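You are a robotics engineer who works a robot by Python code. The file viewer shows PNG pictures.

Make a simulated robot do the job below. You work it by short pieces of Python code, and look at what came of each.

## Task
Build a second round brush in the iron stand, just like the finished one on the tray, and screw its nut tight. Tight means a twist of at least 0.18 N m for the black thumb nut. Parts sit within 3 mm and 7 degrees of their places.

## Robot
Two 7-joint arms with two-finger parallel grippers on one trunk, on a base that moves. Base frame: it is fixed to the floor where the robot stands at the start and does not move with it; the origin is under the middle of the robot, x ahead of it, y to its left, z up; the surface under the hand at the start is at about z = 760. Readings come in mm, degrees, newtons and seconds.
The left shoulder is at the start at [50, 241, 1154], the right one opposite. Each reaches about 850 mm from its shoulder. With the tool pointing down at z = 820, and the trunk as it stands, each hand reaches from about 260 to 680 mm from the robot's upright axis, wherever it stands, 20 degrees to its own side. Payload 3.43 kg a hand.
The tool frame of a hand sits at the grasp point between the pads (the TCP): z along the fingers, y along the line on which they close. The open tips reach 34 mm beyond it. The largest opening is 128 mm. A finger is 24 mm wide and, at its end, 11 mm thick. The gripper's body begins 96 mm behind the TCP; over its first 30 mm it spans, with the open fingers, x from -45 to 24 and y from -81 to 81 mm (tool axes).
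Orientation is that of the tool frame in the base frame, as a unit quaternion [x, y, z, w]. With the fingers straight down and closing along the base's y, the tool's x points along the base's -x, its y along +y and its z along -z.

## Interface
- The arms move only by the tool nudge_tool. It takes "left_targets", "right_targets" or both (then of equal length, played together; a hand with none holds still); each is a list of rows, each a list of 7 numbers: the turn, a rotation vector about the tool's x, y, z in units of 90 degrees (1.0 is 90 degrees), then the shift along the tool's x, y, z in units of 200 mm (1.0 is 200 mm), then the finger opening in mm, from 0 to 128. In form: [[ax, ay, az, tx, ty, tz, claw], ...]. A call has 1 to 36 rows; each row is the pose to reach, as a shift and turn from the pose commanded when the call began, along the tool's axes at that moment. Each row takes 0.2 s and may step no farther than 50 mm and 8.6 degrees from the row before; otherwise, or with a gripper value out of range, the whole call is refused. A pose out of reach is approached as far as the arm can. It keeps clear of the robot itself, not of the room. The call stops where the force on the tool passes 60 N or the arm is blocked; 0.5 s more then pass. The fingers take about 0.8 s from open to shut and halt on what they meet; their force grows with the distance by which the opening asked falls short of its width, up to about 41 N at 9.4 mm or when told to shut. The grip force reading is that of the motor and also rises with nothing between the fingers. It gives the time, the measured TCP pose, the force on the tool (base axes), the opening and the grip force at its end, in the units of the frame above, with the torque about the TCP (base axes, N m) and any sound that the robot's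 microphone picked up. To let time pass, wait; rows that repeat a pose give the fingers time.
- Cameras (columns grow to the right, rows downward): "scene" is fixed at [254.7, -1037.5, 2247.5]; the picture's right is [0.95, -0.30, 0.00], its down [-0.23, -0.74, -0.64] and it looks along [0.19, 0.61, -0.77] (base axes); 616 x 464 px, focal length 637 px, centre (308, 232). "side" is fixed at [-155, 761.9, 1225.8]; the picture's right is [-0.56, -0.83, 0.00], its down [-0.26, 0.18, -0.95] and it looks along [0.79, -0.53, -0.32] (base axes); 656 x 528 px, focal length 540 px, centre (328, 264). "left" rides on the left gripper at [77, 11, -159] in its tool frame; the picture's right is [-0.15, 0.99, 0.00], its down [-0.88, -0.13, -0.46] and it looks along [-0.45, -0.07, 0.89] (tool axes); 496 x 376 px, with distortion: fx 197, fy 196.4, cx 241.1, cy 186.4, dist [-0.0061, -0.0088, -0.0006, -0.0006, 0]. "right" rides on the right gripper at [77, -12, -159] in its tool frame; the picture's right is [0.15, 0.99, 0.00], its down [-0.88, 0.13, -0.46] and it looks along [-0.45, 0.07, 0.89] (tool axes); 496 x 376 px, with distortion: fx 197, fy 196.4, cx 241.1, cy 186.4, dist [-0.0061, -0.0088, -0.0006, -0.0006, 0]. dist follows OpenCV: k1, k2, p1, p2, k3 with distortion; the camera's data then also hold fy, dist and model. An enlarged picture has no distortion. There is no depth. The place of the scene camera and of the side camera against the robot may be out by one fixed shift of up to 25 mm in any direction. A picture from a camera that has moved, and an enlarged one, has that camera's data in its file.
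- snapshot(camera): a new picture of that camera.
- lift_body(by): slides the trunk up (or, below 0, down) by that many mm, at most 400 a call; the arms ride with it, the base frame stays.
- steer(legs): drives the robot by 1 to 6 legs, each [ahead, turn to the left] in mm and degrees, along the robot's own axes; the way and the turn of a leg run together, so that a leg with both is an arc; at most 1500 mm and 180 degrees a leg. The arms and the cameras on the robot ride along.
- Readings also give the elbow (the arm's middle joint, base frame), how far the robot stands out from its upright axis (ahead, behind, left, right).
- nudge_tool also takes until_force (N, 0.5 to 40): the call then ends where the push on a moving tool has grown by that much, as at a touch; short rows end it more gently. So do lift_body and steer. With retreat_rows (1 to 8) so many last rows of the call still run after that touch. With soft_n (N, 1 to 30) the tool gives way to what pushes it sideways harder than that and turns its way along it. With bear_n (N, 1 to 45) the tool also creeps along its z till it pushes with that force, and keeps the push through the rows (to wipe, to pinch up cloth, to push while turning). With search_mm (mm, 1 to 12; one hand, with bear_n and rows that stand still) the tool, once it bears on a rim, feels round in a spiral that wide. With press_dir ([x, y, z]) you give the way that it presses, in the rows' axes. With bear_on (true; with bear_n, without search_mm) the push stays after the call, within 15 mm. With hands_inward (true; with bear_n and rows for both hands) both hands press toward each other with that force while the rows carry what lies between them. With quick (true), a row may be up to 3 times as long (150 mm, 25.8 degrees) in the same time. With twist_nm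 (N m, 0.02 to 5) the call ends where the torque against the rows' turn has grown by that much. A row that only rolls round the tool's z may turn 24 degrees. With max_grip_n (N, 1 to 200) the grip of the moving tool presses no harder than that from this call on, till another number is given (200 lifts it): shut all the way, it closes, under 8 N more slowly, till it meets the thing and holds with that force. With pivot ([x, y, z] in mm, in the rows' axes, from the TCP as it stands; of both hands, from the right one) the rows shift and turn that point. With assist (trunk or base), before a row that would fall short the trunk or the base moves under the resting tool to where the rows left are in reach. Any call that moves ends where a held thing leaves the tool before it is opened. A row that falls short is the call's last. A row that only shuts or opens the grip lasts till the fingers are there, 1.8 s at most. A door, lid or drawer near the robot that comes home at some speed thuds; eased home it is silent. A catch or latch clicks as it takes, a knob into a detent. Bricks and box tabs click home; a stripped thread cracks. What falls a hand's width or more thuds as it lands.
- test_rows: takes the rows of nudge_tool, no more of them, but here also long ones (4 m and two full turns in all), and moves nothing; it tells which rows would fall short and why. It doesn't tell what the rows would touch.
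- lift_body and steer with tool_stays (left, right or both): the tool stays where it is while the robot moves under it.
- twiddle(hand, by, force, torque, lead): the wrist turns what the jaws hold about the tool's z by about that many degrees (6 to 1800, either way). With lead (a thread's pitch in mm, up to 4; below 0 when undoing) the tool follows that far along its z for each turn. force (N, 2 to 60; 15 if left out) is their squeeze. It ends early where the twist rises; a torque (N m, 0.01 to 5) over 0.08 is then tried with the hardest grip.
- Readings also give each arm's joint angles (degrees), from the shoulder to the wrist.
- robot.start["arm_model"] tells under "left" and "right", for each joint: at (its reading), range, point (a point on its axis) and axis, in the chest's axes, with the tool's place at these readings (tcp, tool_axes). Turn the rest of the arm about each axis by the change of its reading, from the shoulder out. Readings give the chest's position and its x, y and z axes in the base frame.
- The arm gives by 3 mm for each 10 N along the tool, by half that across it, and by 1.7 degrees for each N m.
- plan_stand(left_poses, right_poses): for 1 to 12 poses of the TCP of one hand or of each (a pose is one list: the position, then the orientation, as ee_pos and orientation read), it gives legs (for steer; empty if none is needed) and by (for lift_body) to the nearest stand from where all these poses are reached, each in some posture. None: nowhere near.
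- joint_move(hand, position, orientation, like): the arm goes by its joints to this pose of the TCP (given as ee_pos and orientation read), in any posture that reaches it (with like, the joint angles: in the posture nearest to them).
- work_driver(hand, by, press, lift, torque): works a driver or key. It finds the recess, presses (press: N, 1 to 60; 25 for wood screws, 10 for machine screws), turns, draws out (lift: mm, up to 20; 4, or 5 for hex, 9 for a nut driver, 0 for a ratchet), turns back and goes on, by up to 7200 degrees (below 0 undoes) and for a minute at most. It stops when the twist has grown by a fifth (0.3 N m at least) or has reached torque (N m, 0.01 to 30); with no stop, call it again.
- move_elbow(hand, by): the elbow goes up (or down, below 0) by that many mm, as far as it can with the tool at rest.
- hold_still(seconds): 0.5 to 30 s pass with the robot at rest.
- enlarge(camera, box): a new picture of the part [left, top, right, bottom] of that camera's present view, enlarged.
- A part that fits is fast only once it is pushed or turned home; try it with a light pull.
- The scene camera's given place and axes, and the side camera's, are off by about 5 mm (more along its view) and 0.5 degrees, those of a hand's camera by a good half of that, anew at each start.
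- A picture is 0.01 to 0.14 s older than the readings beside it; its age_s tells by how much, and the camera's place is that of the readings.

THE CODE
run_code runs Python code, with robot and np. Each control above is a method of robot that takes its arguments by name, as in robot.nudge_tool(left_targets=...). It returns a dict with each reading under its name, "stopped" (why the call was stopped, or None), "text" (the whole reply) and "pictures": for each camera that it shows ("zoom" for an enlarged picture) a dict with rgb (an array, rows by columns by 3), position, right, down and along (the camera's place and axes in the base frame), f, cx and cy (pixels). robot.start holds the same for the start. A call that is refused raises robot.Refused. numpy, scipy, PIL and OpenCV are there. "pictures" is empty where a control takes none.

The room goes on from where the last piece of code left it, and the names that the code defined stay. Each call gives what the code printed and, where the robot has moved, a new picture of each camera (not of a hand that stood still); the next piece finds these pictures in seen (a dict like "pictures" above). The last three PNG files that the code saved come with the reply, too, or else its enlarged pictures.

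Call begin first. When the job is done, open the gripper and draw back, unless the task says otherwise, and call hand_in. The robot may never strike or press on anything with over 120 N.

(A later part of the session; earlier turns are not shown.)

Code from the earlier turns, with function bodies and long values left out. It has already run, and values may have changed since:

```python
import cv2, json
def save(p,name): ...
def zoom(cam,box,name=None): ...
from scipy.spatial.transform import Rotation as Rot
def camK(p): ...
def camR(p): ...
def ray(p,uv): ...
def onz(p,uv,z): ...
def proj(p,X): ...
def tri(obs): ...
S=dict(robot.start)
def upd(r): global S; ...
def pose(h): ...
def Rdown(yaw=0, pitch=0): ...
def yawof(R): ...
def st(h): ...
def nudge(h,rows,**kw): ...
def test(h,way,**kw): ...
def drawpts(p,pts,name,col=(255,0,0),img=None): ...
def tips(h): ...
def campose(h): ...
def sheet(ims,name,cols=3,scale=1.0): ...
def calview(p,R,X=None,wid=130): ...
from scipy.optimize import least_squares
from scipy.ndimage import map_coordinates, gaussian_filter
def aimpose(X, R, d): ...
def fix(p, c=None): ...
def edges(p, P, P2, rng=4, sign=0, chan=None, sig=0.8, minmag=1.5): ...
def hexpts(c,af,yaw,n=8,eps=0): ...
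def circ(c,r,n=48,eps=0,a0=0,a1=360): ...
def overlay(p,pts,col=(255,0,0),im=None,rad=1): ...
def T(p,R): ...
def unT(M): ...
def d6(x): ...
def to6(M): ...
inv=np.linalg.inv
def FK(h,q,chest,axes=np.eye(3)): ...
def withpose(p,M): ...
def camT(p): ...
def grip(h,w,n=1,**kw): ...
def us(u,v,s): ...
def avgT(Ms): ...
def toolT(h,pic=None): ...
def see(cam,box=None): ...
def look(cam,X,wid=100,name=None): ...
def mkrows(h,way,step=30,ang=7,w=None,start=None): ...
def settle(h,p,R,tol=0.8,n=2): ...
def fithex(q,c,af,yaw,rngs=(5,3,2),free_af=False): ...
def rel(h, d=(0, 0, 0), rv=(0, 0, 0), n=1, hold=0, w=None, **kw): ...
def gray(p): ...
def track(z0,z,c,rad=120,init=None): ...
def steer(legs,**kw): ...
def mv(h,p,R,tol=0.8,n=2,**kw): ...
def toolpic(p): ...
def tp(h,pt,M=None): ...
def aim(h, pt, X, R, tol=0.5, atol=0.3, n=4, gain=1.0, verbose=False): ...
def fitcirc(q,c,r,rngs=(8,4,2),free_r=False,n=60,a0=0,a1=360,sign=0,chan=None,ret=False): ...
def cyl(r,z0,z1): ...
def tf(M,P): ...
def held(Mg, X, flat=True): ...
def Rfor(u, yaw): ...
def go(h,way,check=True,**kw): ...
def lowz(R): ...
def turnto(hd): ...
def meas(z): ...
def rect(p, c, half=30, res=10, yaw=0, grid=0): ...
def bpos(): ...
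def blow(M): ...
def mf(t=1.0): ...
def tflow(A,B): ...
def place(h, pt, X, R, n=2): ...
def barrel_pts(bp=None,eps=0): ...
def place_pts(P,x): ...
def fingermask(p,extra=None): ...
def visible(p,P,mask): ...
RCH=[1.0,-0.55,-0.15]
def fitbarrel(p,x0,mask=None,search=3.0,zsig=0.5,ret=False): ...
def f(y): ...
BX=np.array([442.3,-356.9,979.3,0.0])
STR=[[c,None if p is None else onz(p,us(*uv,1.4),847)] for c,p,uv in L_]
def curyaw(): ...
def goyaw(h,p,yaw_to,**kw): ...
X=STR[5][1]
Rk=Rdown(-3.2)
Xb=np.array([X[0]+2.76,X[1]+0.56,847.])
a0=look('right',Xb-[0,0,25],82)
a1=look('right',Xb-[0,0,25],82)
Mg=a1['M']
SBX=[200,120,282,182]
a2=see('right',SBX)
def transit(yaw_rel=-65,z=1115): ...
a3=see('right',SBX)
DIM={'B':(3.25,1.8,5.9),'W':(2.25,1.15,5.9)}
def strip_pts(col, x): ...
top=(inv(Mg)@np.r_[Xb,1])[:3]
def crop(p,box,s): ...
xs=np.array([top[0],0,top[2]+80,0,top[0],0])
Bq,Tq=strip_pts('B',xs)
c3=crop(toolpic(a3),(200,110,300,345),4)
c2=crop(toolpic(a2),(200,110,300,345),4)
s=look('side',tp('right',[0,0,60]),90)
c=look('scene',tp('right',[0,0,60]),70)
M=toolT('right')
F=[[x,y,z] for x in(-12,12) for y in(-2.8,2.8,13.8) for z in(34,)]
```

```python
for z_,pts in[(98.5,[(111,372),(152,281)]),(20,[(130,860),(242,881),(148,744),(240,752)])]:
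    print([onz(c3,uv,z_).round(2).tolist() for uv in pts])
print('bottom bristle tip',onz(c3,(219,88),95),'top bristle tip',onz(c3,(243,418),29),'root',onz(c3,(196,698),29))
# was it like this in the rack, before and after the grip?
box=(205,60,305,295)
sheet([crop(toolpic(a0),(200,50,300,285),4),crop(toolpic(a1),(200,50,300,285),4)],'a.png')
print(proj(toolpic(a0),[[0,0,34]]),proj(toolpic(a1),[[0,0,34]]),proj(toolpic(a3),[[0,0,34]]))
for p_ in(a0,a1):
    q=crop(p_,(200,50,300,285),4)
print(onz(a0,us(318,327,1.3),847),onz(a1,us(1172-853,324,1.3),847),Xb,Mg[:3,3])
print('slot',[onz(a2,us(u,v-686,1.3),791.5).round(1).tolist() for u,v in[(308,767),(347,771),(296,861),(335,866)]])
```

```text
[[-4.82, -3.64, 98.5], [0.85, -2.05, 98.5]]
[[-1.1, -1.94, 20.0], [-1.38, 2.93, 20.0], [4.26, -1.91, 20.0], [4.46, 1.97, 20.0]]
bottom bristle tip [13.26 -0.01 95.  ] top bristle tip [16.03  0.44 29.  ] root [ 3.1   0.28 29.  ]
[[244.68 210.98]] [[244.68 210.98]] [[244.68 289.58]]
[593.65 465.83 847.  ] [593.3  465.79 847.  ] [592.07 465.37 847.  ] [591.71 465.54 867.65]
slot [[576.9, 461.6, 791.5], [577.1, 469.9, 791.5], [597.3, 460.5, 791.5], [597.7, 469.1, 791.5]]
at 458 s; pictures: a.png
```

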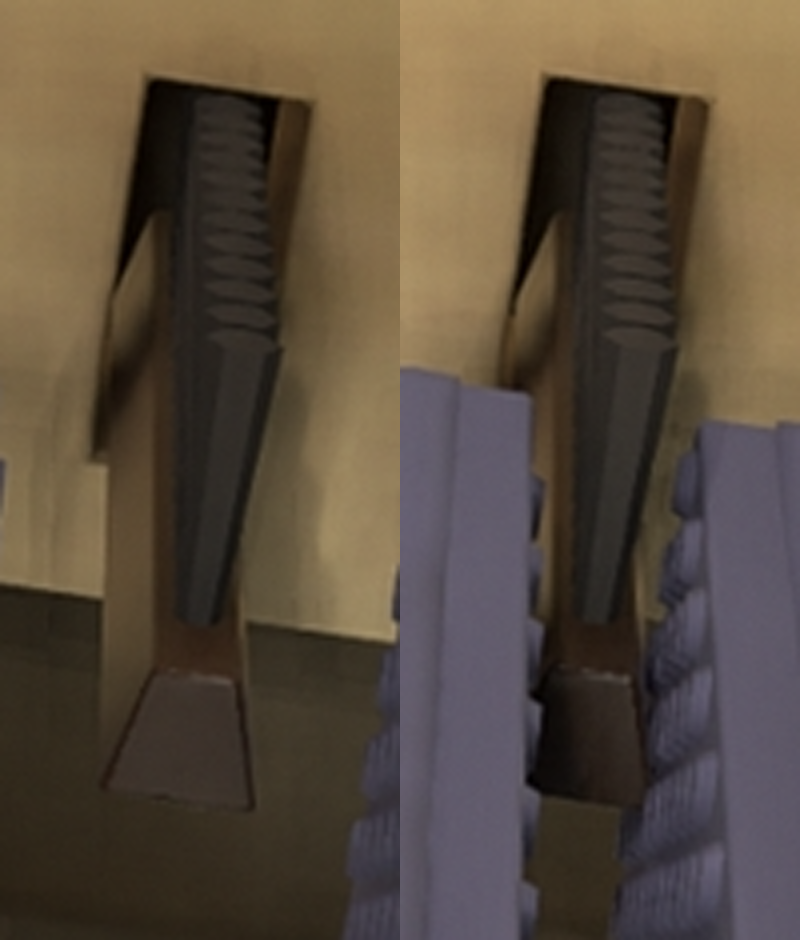

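```python
REF={'B':dict(pic=a3)}
HS=dict(col='B',bot=np.array([-4.85,-0.35,98.5]),top=np.array([-1.3,0.1,20.]),yaw=1.0)
RT=22.3   # radius at which the middle of the strip's section should enter
def sframe(H):
    up=H['top']-H['bot'];up/=np.linalg.norm(up);a=np.radians(H['yaw']);f=np.array([np.cos(a),np.sin(a),0]);f-=up*(f@up);f/=np.linalg.norm(f)
    return H['bot']+2.9*f,np.c_[f,np.cross(up,f),up]
def stripR(H,phi): return Rot.from_euler('z',phi,degrees=True)*Rot.from_matrix(sframe(H)[1]).inv()
def slotX(bx,phi,dz=0): a=np.radians(phi+bx[3]);return np.array([bx[0]+RT*np.cos(a),bx[1]+RT*np.sin(a),bx[2]+dz])
def stripbox(H): 
    p,F=sframe(H);return np.array([p+F@[x,y,z] for x in(-4,17) for y in(-4,4) for z in(-1,80)])
def slotlook(H,phi,search=3.0):
    z=look('right',BX[:3]+0.4*(slotX(BX,phi)-BX[:3]),82)
    x,info=fitbarrel(z,BX,mask=fingermask(z,stripbox(H)),search=search,zsig=0.4)
    p,F=sframe(H);e=slotX(x,phi)-tp('right',p,z['M']);a=np.radians(phi)
    ert=np.array([e[0]*np.cos(a)+e[1]*np.sin(a),-e[0]*np.sin(a)+e[1]*np.cos(a),-e[2]])
    rv=np.degrees((stripR(H,phi+x[3])*unT(z['M'])[1].inv()).as_rotvec())
    z.update(x=x,info=info,e=e,ert=ert,rv=rv);return z
def slotim(z,H,phi,s=2.5):
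    p,F=sframe(H);hb,hf,d=DIM[H['col']];Q=np.array([p+F@[x,y,0] for x,y in[(-2.9,-hb),(3,-hf),(3,hf),(-2.9,hb)]])
    u,v=proj(z,slotX(z['x'],phi))[0].astype(int);u=min(max(u,90),496-90);v=min(max(v,75),376-75);q=crop(z,(u-90,v-75,u+90,v+75),s)
    im=overlay(q,place_pts(barrel_pts()[0],z['x']),(0,255,0),rad=1);return overlay(q,tf(z['M'],Q),(255,0,0),im,rad=2)
def hover(H,phi,dz=12):
    p,F=sframe(H);R=stripR(H,phi+BX[3]);yaw=phi-180 if phi<=185 else phi-540
    X=slotX(BX,phi,34)-R.apply(p)
    goyaw('right',X,yaw,step=30)
    go('right',[(slotX(BX,phi,dz)-R.apply(p),R)],step=10,hold=3)
phi=90;hover(HS,phi);st('right');print(S['right_joint angles'])
z=slotlook(HS,phi);print(z['x'],z['info'],z['ert'],z['rv'])
sheet([z,slotim(z,HS,phi)],'a.png',scale=1.3)
```

```text
right t461 [ 444.2 -337.1 1089.6] yaw -89.4 z [0.01, 0.047, -0.999] w 5.6 g 22.0 F [0.0, 0.0, 0.2] T [0.02, -0.01, 0.04] stop None
[79.3, 90.1, -62.3, 101.0, -84.1, 105.3, -69.8]
[ 442.83 -357.12  979.28    0.17] (24, 0.08) [-1.    2.13 12.01] [-0.17  0.21  0.49]
at 461 s; pictures: scene, right, side, a.png
```

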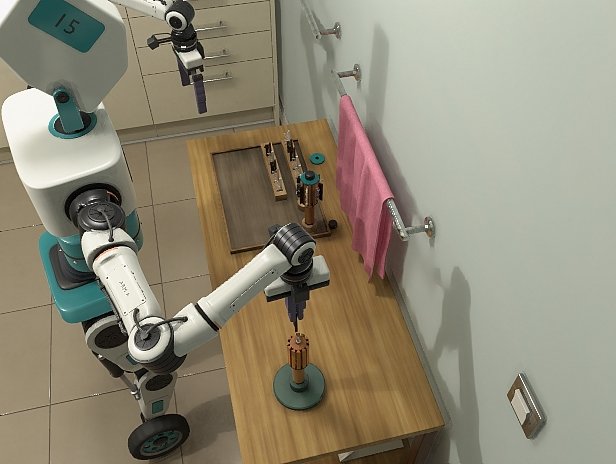

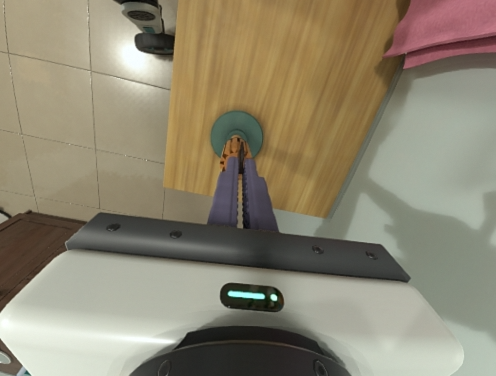

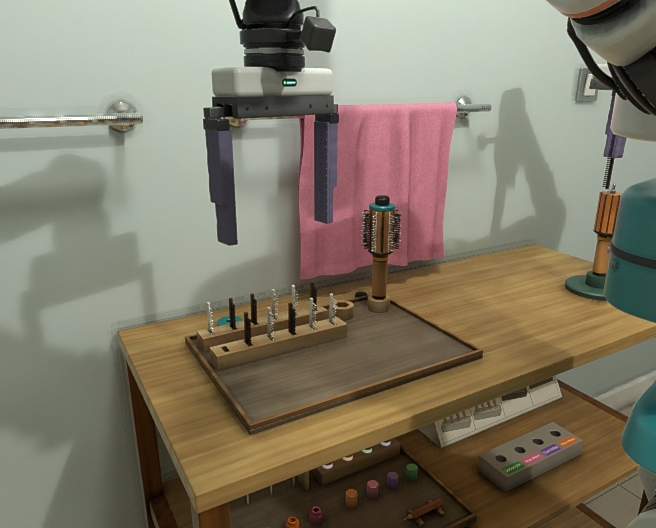

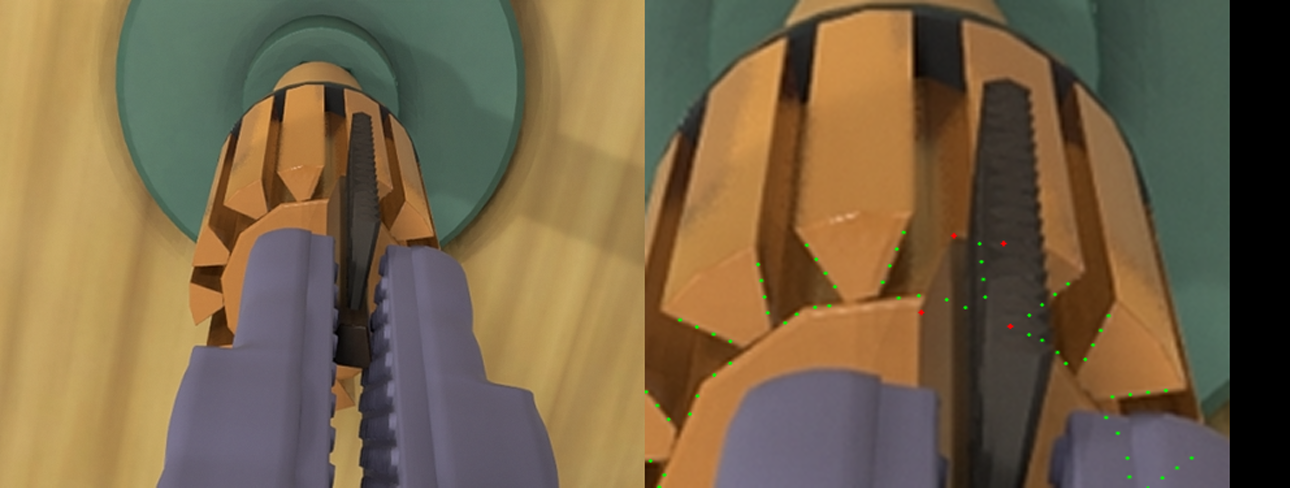

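```python
def fingermask(p,extra=None):
    H,Wd=p['rgb'].shape[:2];m=np.zeros((H,Wd),np.uint8);w=p['w']/2;pt=toolpic(p)
    for s in(-1,1):
        for yz in([(w-.5,34.3),(w+11.5,34.3),(w-.5,-60),(w+12,-60)],[(w,6),(w+17.5,6),(w,-60),(w+20,-60)]):
            cv2.fillConvexPoly(m,cv2.convexHull(proj(pt,[[x,s*y,z] for x in(-12.3,12.3) for y,z in yz]).astype(np.int32)),1)
    if extra is not None: cv2.fillConvexPoly(m,cv2.convexHull(proj(pt,extra).astype(np.int32)),1)
    return cv2.dilate(m,np.ones((5,5),np.uint8))
def stripbox(H):
    p,F=sframe(H);return np.array([p+F@[x,y,z] for x,y in((-3,-3.4),(-3,3.4),(15.5,-2),(15.5,2)) for z in(0,72)])
def fitbarrel(p,x0,mask=None,search=3.0,zsig=0.5,ret=False):
    P,sl=barrel_pts();P2,_=barrel_pts(eps=0.02);x=np.array(x0,float)
    mask=fingermask(p) if mask is None else mask
    if search:
        g=cv2.GaussianBlur(p['rgb'].astype(np.float32)@np.array(RCH,np.float32),(0,0),1.0)
        a=proj(p,place_pts(P,x));t=proj(p,place_pts(P2,x))-a;t/=np.linalg.norm(t,axis=1)[:,None];n=np.c_[t[:,1],-t[:,0]]
        J=np.array([proj(p,x[:3]+d)[0]-proj(p,x[:3])[0] for d in([1,0,0],[0,1,0])])
        gs=np.arange(-search,search+.01,0.2);D=np.array([(i,j) for i in gs for j in gs]);sh=D@J
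        f=lambda im,q:map_coordinates(im,[q[...,1],q[...,0]],order=1,mode='nearest')
        q=a[None]+sh[:,None];wv=1-f(mask.astype(np.float32),q)
        scr=(np.clip(f(g,q+1.5*n)-f(g,q-1.5*n),-12,12)*wv).sum(1)/(wv.sum(1)+8);x[:2]+=D[scr.argmax()]
    for rng in(2.5,1.5,1.5):
        m,n,ok,mag=edges(p,place_pts(P,x),place_pts(P2,x),rng=rng,sign=1,chan=RCH,minmag=2.0);ok&=visible(p,place_pts(P,x),mask)
        s=least_squares(lambda y:np.r_[((proj(p,place_pts(P,y))-m)*n).sum(1)[ok],(y[2]-x0[2])/zsig*0.3,(y[3]-x0[3])/1.0*0.3],x,loss='cauchy',f_scale=0.4);x=s.x
    info=(int(ok.sum()),round(float(np.median(np.abs(s.fun))),2))
    return (x,info,(m,n,ok)) if ret else (x,info)
def relp(H,d,rv=(0,0,0),**kw):
    # shift the strip's foot by d and turn about it
    p,F=sframe(H);r_=pose('right')[1].apply(p);dd=np.array(d)+r_-Rot.from_rotvec(np.radians(rv)).apply(r_)
    return rel('right',dd,rv,**kw)
def insert(H,phi,z,tries=6,log=None):
    # z: the latest slotlook. returns True once the foot is 4 mm or more in the slot
    relp(H,[z['e'][0],z['e'][1],z['e'][2]+3.0],z['rv']*0.8,n=3,hold=2);k=1
    z=slotlook(H,phi);print('  hover',z['ert'],z['info'])
    for i in range(tries):
        k+=1;g=max(1/k,0.4) if np.hypot(*z['ert'][:2])<1.6 else 0.7
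        d=z['e']*g;h=z['ert'][2]
        up=max(0,2.6-h) if h<1.5 else 0
        if up: rel('right',(0,0,up+0.5),hold=1);h+=up
        rel('right',[d[0],d[1],0],hold=1)
        rel('right',(0,0,-(h+6)),n=int((h+6)/0.7),until_force=1.8);stp=S['stopped']
        z=slotlook(H,phi);print('  try',i,z['ert'],z['info'],'stopped' if stp else 'free',S['right_force'])
        if log is not None: log.append(slotim(z,H,phi))
        if z['ert'][2]<-3: return True,z
    return False,z
log=[];ok,z=insert(HS,phi,slotlook(HS,phi),log=log);print(ok)
sheet(log+[look('scene',BX[:3]+[0,0,15],60)],'a.png',cols=3)
```

```text
hover [0.24 0.74 3.57] (38, 0.13)
  try 0 [ 0.24  0.35 -4.9 ] (22, 0.12) free [-0.2, -0.2, -0.2]
True
at 466 s; pictures: scene, right, side, a.png
```

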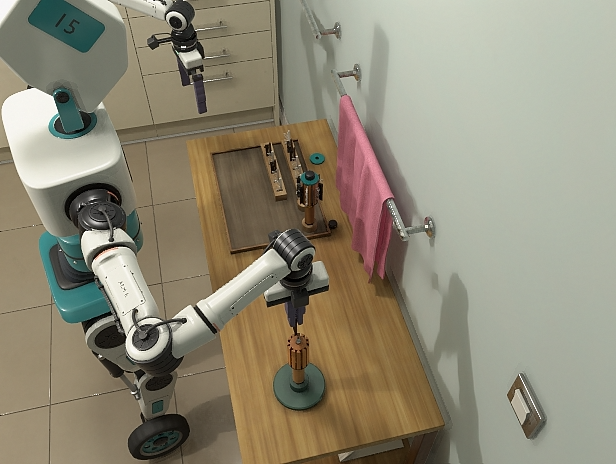

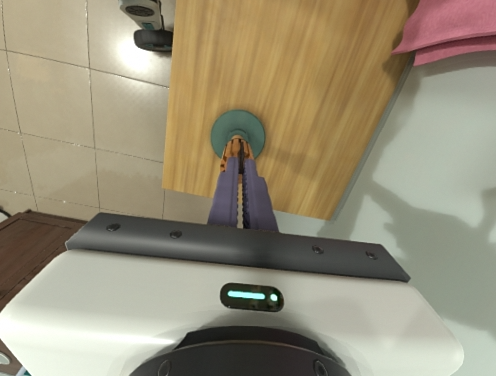

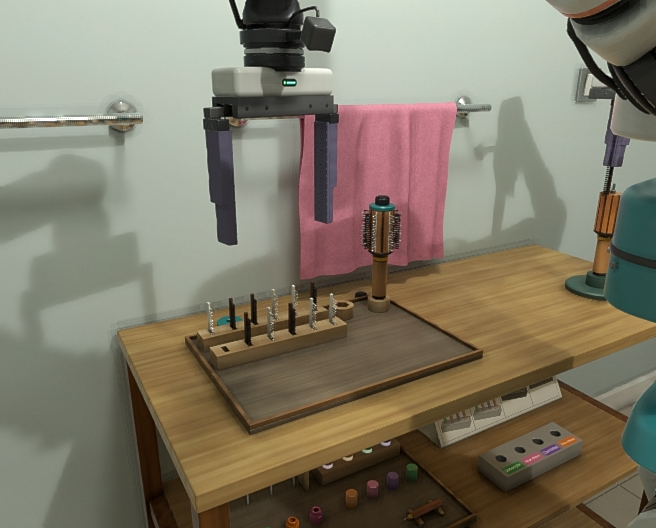

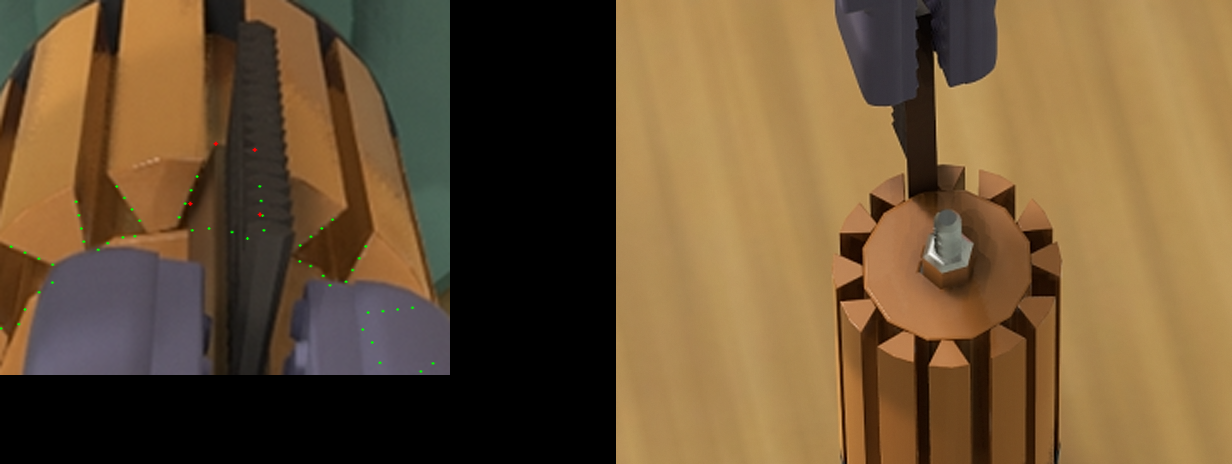

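```python
def slide(H,z):
    depth=-z['ert'][2];goal=H['bot'][2]-34-4.5;d=goal-depth
    rel('right',(0,0,-d),n=int(d/2.5)+1,until_force=4);p,F=sframe(H);dep=BX[2]-tp('right',p)[2]
    print('  slid to depth %.1f'%dep,S['stopped'],S['right_force']);return dep
def letgo():
    grip('right',9,1,max_grip_n=200);grip('right',18,2)
    rel('right',(0,0,40),n=4,until_force=4,hold=1)
dep=slide(HS,z);b0=look('scene',BX[:3]-[0,0,10],70)
if dep>45:
    letgo();grip('right',70,3)
a=look('right',BX[:3]-[0,0,10],82);b=look('scene',BX[:3]-[0,0,20],70);s=look('side',BX[:3]-[0,0,30],80)
sheet([b0,a,b,s],'a.png',cols=2)
```

```text
slid to depth 62.2 None [0.0, 1.1, 0.5]
at 476 s; pictures: scene, right, side, a.png
```

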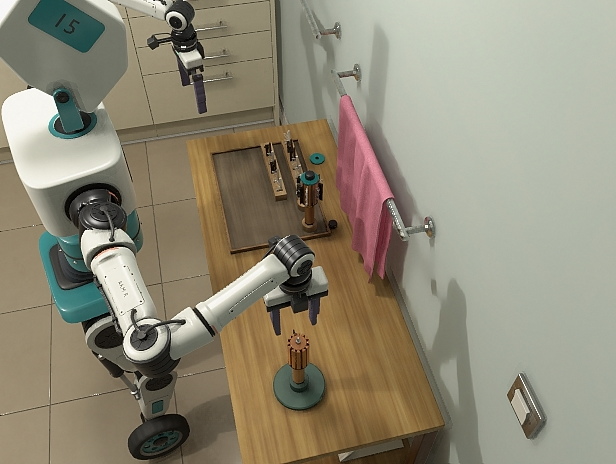

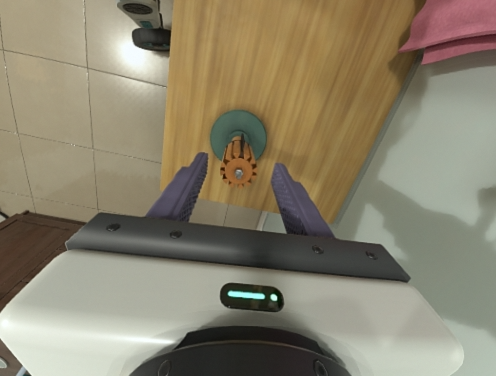

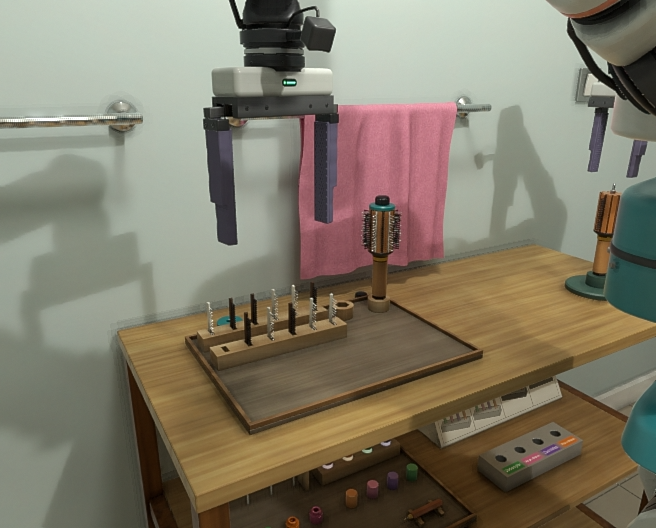

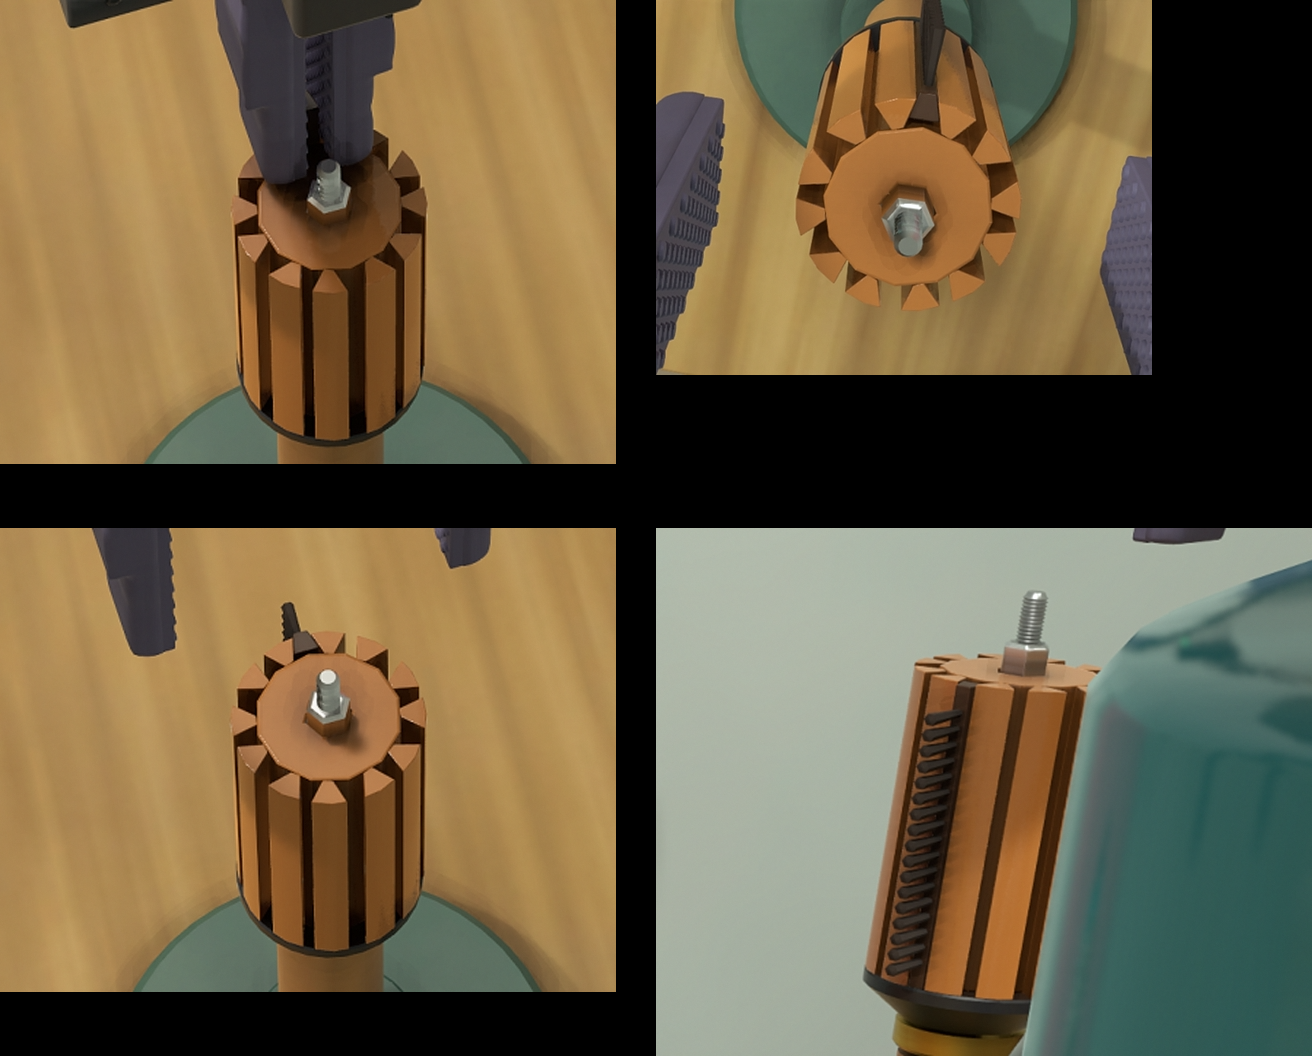

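```python
REF['B']=dict(pic=a3,H=dict(HS),tip=(240,122,270,146),cor=(220,172,245,216),top=(236,290,257,338))
def toppts(col,x,eps=0):
    hb,hf,d=DIM[col];Q=np.array([[0,-hb],[0,hb],[-d,hf],[-d,-hf],[0,-hb]]);s=np.linspace(.2,.8,5)+eps
    P=np.concatenate([Q[k]+(Q[k+1]-Q[k])*s[:,None] for k in range(4)]);return place_pts(np.c_[P,np.zeros(len(P))],x)
def fittop(p,col,x0):
    x=np.array(x0,float);g=cv2.GaussianBlur(p['rgb'].astype(np.float32),(0,0),0.8)
    a=proj(p,toppts(col,x));t=proj(p,toppts(col,x,.02))-a;t/=np.linalg.norm(t,axis=1)[:,None];n=np.c_[t[:,1],-t[:,0]]
    J=np.array([proj(p,x[:3]+d)[0]-proj(p,x[:3])[0] for d in([1,0,0],[0,1,0])]);gs=np.arange(-2.4,2.5,0.15);D=np.array([(i,j) for i in gs for j in gs]);q=a[None]+(D@J)[:,None]
    f=lambda q:np.stack([map_coordinates(g[...,c],[q[...,1],q[...,0]],order=1,mode='nearest') for c in range(3)],-1)
    scr=np.clip(np.linalg.norm(f(q+1.2*n)-f(q-1.2*n),axis=2),0,25).mean(1);x[:2]+=D[scr.argmax()];return x,scr.max()
def tostation(hd,w=None):
    p,R=pose('right')
    if p[2]<1095 and p[1]<-200: rel('right',(0,0,1110-p[2]),n=3)
    goyaw('right',transit()[0],S['robot x, y, heading'][2]-80,step=35,w=w);turnto(hd)
def pick(i):
    col,X=STR[i];tostation(80,w=18);Rk=Rdown(-3.2)
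    go('right',[(np.array([X[0]-8,X[1],960]),Rk),(np.array([X[0]+3,X[1]+0.3,892]),Rk)],hold=3)
    a=look('right',X,82);x,sc_=fittop(a,col,[X[0]+2.9,X[1]+0.3,847.5,-3.2]);print('top',x[:2],x[:2]-X[:2],round(float(sc_),1))
    u,v=proj(a,X)[0].astype(int);q=crop(a,(u-45,v-80,u+45,v+45),3);im=overlay(q,toppts(col,x),rad=1.2)
    p0=a['M'][:3,3];rel('right',[x[0]+0.3-p0[0],x[1]-p0[1],865.5-p0[2]],n=5,until_force=3,hold=2)
    if S['stopped']: raise RuntimeError(S['stopped'])
    grip('right',0,1,max_grip_n=20);zt=see('right',SBX)['M'][2,3]-847.65;print('grip',S['right_width'],S['right_force'],'top z in tool %.1f'%zt)
    rel('right',(0,0,36),n=9,until_force=4)
    if S['stopped']: raise RuntimeError(S['stopped'])
    rel('right',(0,0,70),n=3)
    tostation(10);a=see('right',SBX);print('carried',S['right_width'])
    return col,zt,a,im
def match(ref,a,box,chan):
    f=lambda p:cv2.GaussianBlur(cv2.resize(p['rgb'].astype(np.float32)@np.array(chan,np.float32),None,fx=4,fy=4,interpolation=cv2.INTER_CUBIC),(0,0),2)
    g0,g1=f(ref),f(a);l,t,r,b=[4*k for k in box];mx,my=48,120
    res=cv2.matchTemplate(g1[t-my:b+my,l-mx:r+mx],g0[t:b,l:r],cv2.TM_CCOEFF_NORMED);_,s,_,loc=cv2.minMaxLoc(res)
    return np.array([loc[0]-mx,loc[1]-my])/4,s
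CH={'B':[.3,.5,.2],'W':[-.5,0,1.]}
def inhand(col,zt,a):
    R_=REF[col];H0=R_['H'];r=toolpic(R_['pic']);q=toolpic(a);dz=zt-H0['top'][2];out={};sc_=[]
    for k,z0 in(('tip',H0['bot'][2]-3.5),('cor',H0['bot'][2]),('top',H0['top'][2])):
        b=R_[k];c=np.array([(b[0]+b[2])/2,(b[1]+b[3])/2]);sh,s=match(R_['pic'],a,b,CH[col]);out[k]=onz(q,c+sh,z0+dz)-onz(r,c,z0);sc_.append(round(s,2))
    H=dict(col=col,bot=H0['bot']+[out['tip'][0]*0.6+out['cor'][0]*0.4,out['cor'][1],dz],top=H0['top']+[out['top'][0],0,dz],yaw=H0['yaw']+np.degrees((out['tip'][1]-out['cor'][1])/15))
    print('in hand',H['bot'],H['top'],'yaw %.1f'%H['yaw'],sc_,'tip/corner dx %.2f %.2f'%(out['tip'][0],out['cor'][0]));return H,min(sc_)
def handim(a,H):
    c=crop(toolpic(a),(205,100,295,350),3);Bq,Tq=strip_pts(H['col'],np.r_[H['bot'],H['yaw'],H['top'][:2]]);Tq[:,2]=H['top'][2];return overlay(c,np.r_[Bq,Tq],rad=2)
col,zt,a,im=pick(4);H,q_=inhand(col,zt,a)
sheet([im,handim(a,H)],'a.png')
```

```text
base [12.1, 109.2, 77.5] None [489.0, 280.0, 559.0, 591.0]
top [588.33 425.46] [1.85 0.45] 18.0
grip 5.8 [0.4, 2.8, 0.1] top z in tool 15.9
base [13.8, 107.3, 9.8] None [492.0, 280.0, 559.0, 589.0]
carried 5.8
in hand [-5.13 -0.37 94.43] [-1.2   0.1  15.93] yaw 0.8 [1.0, 1.0, 0.98] tip/corner dx -0.29 -0.27
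at 497 s; pictures: scene, right, left, side, a.png
```

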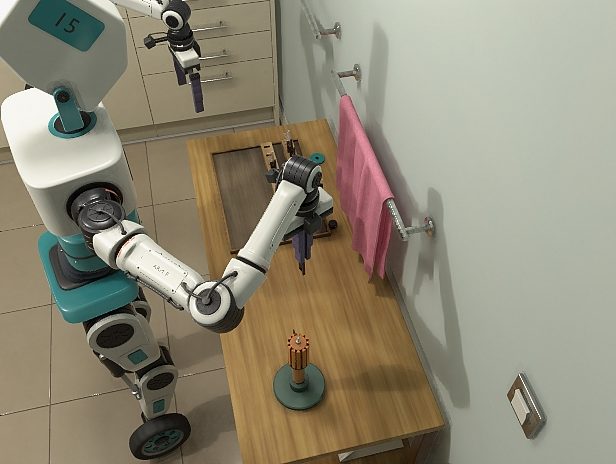

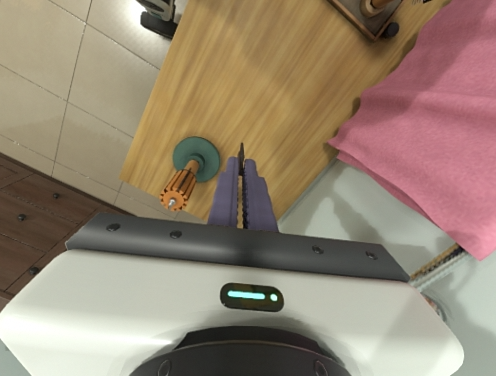

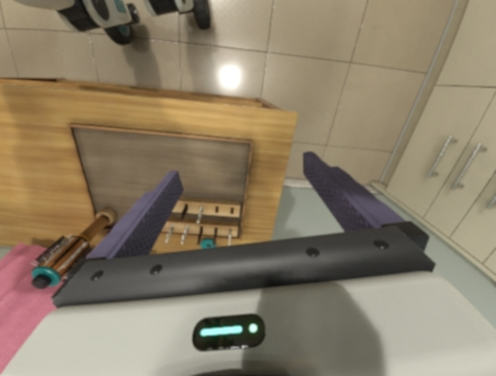

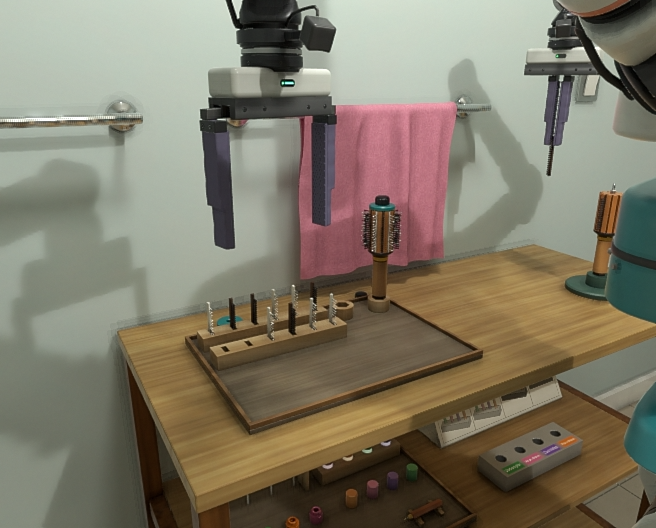

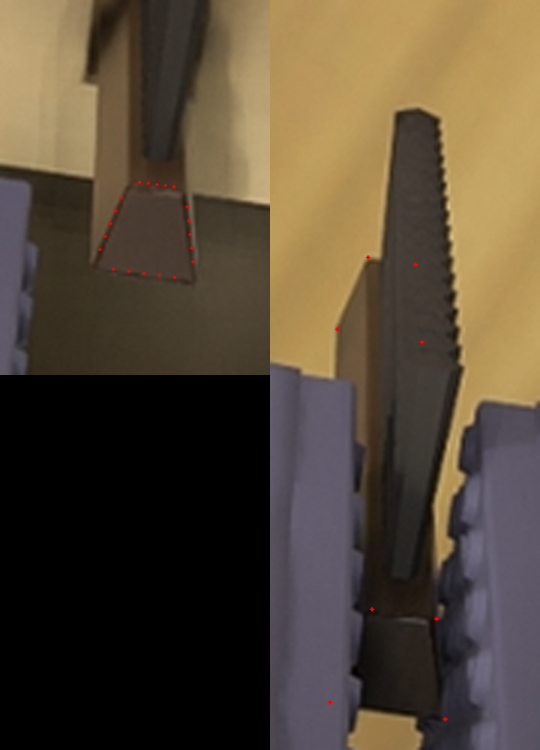

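```python
DONE={90:'B'}
def put(H,phi):
    hover(H,phi);z=slotlook(H,phi);print(' barrel',z['x'],z['info'],z['ert'],S['right_joint angles'])
    log=[slotim(z,H,phi)]
    if z['info'][0]<14 or z['info'][1]>0.35 or np.linalg.norm(z['x'][:2]-BX[:2])>2.8: print('doubtful fit');return False,log
    ok,z=insert(H,phi,z,log=log)
    if not ok: return False,log
    dep=slide(H,z)
    if dep<H['bot'][2]-34-12: return False,log
    letgo();grip('right',60,3);a=look('right',BX[:3]-[0,0,5],82)
    x,info=fitbarrel(a,BX);print(' after',x,info);BX[:2]+=0.3*(x[:2]-BX[:2]);BX[3]+=0.5*(x[3]-BX[3])
    log.append(a['rgb']);DONE[phi]=H['col'];return True,log
ok,log=put(H,30);print(ok);sheet(log[-3:],'a.png',cols=3)
```

```text
barrel [ 442.83 -357.02  979.11   -0.72] (34, 0.2) [-1.04 -1.16 13.57] [79.6, 91.6, -63.4, 100.3, -86.5, 102.9, -11.5]
  hover [0.26 0.69 2.68] (30, 0.18)
  try 0 [-0.17 -0.33 -6.03] (11, 0.18) free [-0.4, -0.4, -0.2]
  slid to depth 56.4 None [-0.7, 0.6, 0.3]
 after [ 442.76 -357.52  979.31   -1.25] (144, 0.25)
True
at 515 s; pictures: scene, right, side, a.png
```

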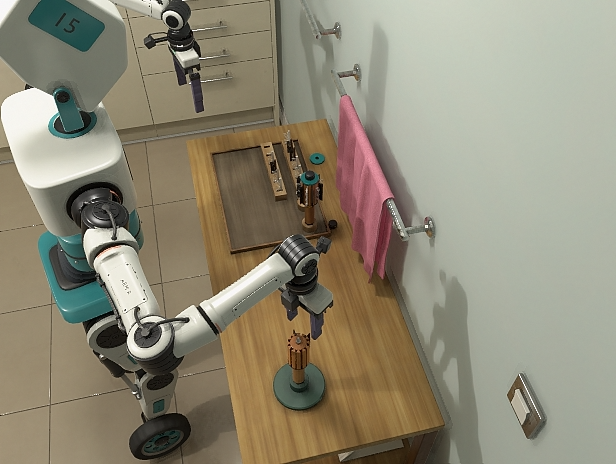

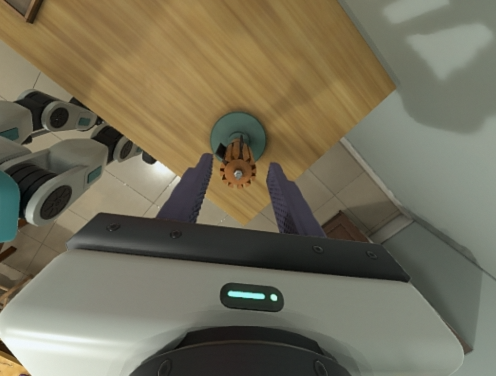

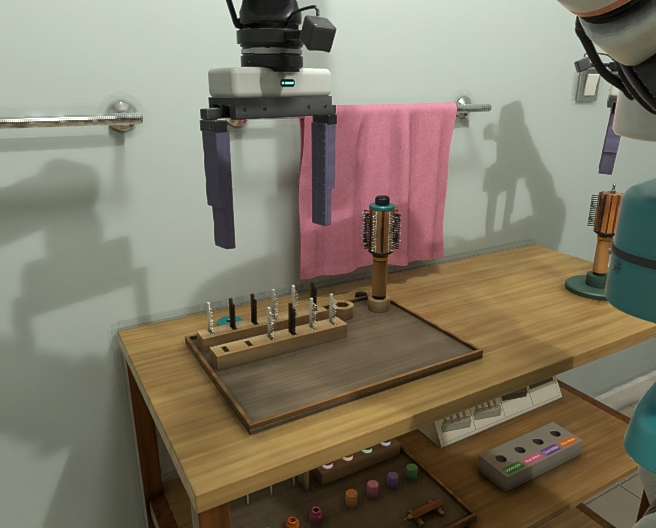

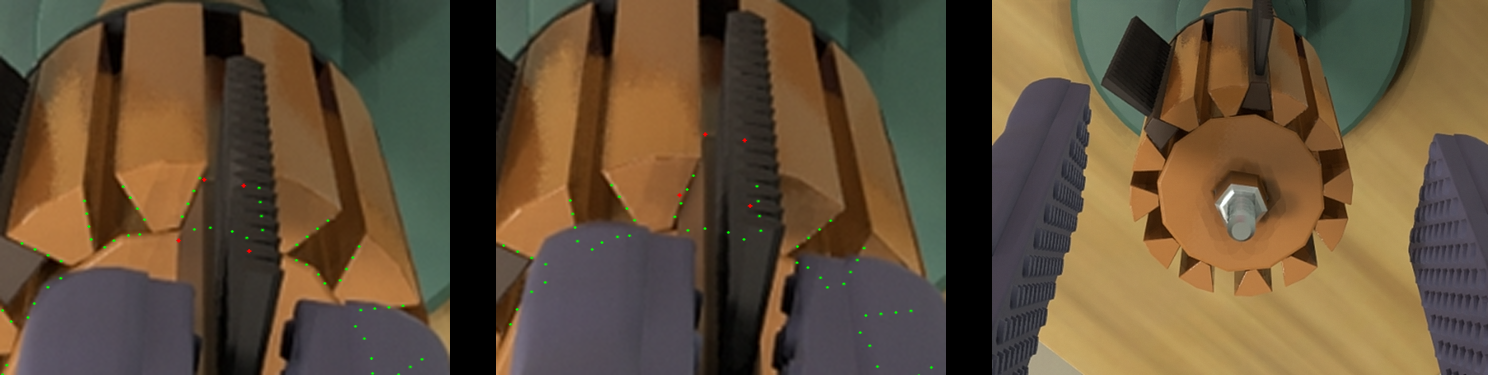

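```python
def pick(i):
    col,X=STR[i];tostation(80,w=18);Rk=Rdown(-3.2)
    go('right',[(np.array([X[0]-8,X[1],960]),Rk),(np.array([X[0]+4,X[1]+0.3,892]),Rk)],hold=3)
    a=look('right',X,82);x,sc_=fittop(a,col,[X[0]+2.9,X[1]+0.3,847.5,-3.2]);print('top',x[:2],x[:2]-X[:2],round(float(sc_),1))
    u,v=proj(a,X)[0].astype(int);q=crop(a,(u-45,v-80,u+45,v+45),3);im=overlay(q,toppts(col,x),rad=1.2)
    tgt=np.array([x[0]+1.3,x[1],867.5]);p0=toolT('right')[:3,3];tgt[:2]+=(p0-a['M'][:3,3])[:2]
    rel('right',(tgt-p0)*[.7,.7,1],n=5,until_force=3,hold=2)
    if S['stopped']: raise RuntimeError(S['stopped'])
    e=tgt-toolT('right')[:3,3]
    if abs(e[1])>0.7 or abs(e[0])>1.2 or abs(e[2])>1.5: rel('right',e*0.7,hold=2)
    grip('right',0,1,max_grip_n=20);zt=see('right',SBX)['M'][2,3]-847.65;print('grip',S['right_width'],S['right_force'],'top z in tool %.1f'%zt)
    rel('right',(0,0,36),n=9,until_force=4)
    if S['stopped']: raise RuntimeError(S['stopped'])
    rel('right',(0,0,70),n=3)
    tostation(10);a=see('right',SBX);print('carried',S['right_width'])
    return col,zt,a,im
def cycle(i,phi):
    global H
    assert phi not in DONE and (STR[i][0]=='W')==(phi%60==0)
    col,zt,a,im=pick(i);H,q_=inhand(col,zt,a);hi=cv2.resize(handim(a,H),None,fx=.5,fy=.5,interpolation=cv2.INTER_AREA)
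    if q_<0.8: print('doubtful in-hand match');return False,[im,hi]
    ok,log=put(H,phi);print('OK' if ok else 'NOT IN',i,phi)
    return ok,[np.hstack([im,hi[:im.shape[0]]])]+log[-2:]
ok,log=cycle(2,330);sheet(log,'a.png',cols=3)
```

```text
base [16.1, 105.2, 81.2] None [489.0, 280.0, 559.0, 591.0]
top [583.26 346.19] [1.7 0.6] 22.9
grip 5.5 [0.4, 0.3, 0.3] top z in tool 21.1
base [12.9, 104.4, 10.0] None [487.0, 280.0, 559.0, 592.0]
carried 5.5
in hand [-1.4  -0.38 99.57] [ 1.87  0.1  21.07] yaw 1.1 [0.99, 0.99, 0.99] tip/corner dx 3.43 3.48
 barrel [ 443.02 -356.64  979.25   -1.15] (54, 0.22) [ 0.39 -0.14 11.24] [77.5, 91.8, -60.9, 99.0, -89.0, 104.8, 46.9]
  hover [-0.07  0.49  1.95] (49, 0.19)
  try 0 [ 0.29  0.01 -4.8 ] (39, 0.22) free [0.8, 0.0, 0.3]
  slid to depth 61.5 None [0.2, -0.9, -0.1]
 after [ 442.58 -356.2   979.37   -1.1 ] (144, 0.23)
OK 2 330
at 557 s; pictures: scene, right, side, a.png
```

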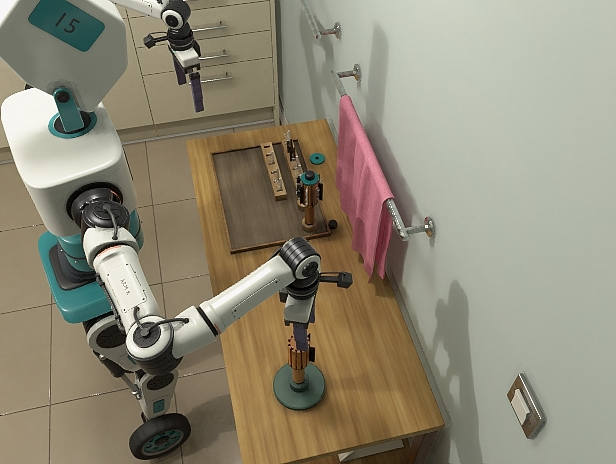

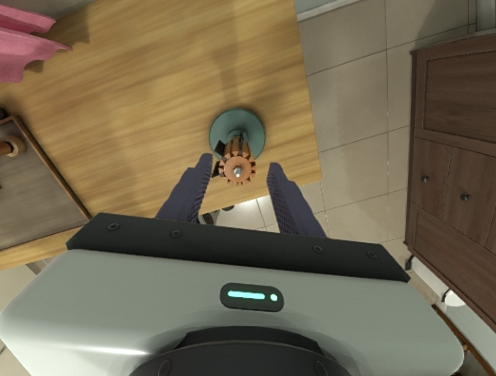

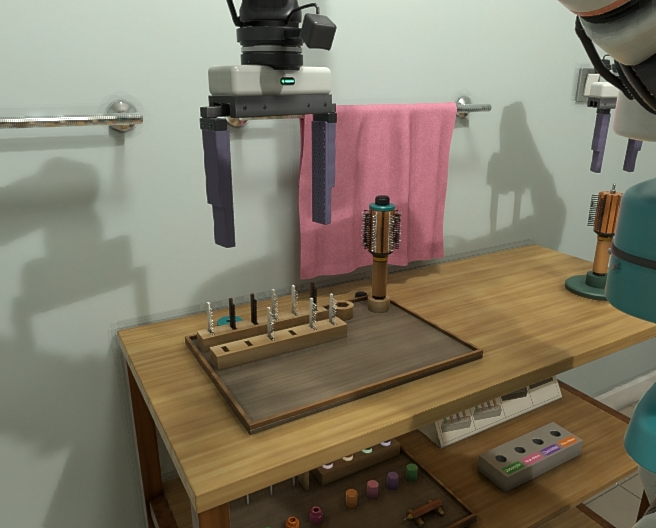

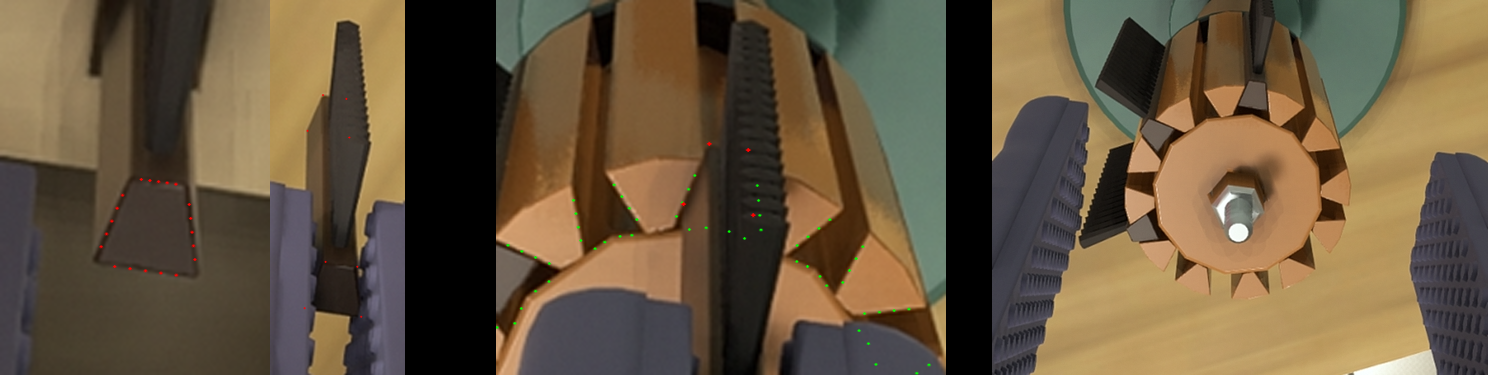

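```python
col,zt,a,im=pick(3)
H=dict(col='W',bot=np.array([-2.,-0.35,zt+78.5]),top=np.array([1.5,0.1,zt]),yaw=0.)
cw=crop(toolpic(a),(200,100,300,335),4);Bq,Tq=strip_pts('W',np.r_[H['bot'],0,H['top'][:2]]);Tq[:,2]=zt
sheet([im,cw,overlay(cw,np.r_[Bq,Tq],rad=2.5)],'a.png')
```

```text
base [15.7, 109.4, 81.3] None [489.0, 280.0, 558.0, 591.0]
top [586.17 385.9 ] [2.15 0.6 ] 25.0
grip 3.1 [1.0, 0.0, -0.7] top z in tool 18.3
base [15.0, 108.9, 9.9] None [488.0, 280.0, 558.0, 591.0]
carried 3.4
at 581 s; pictures: scene, right, side, a.png
```

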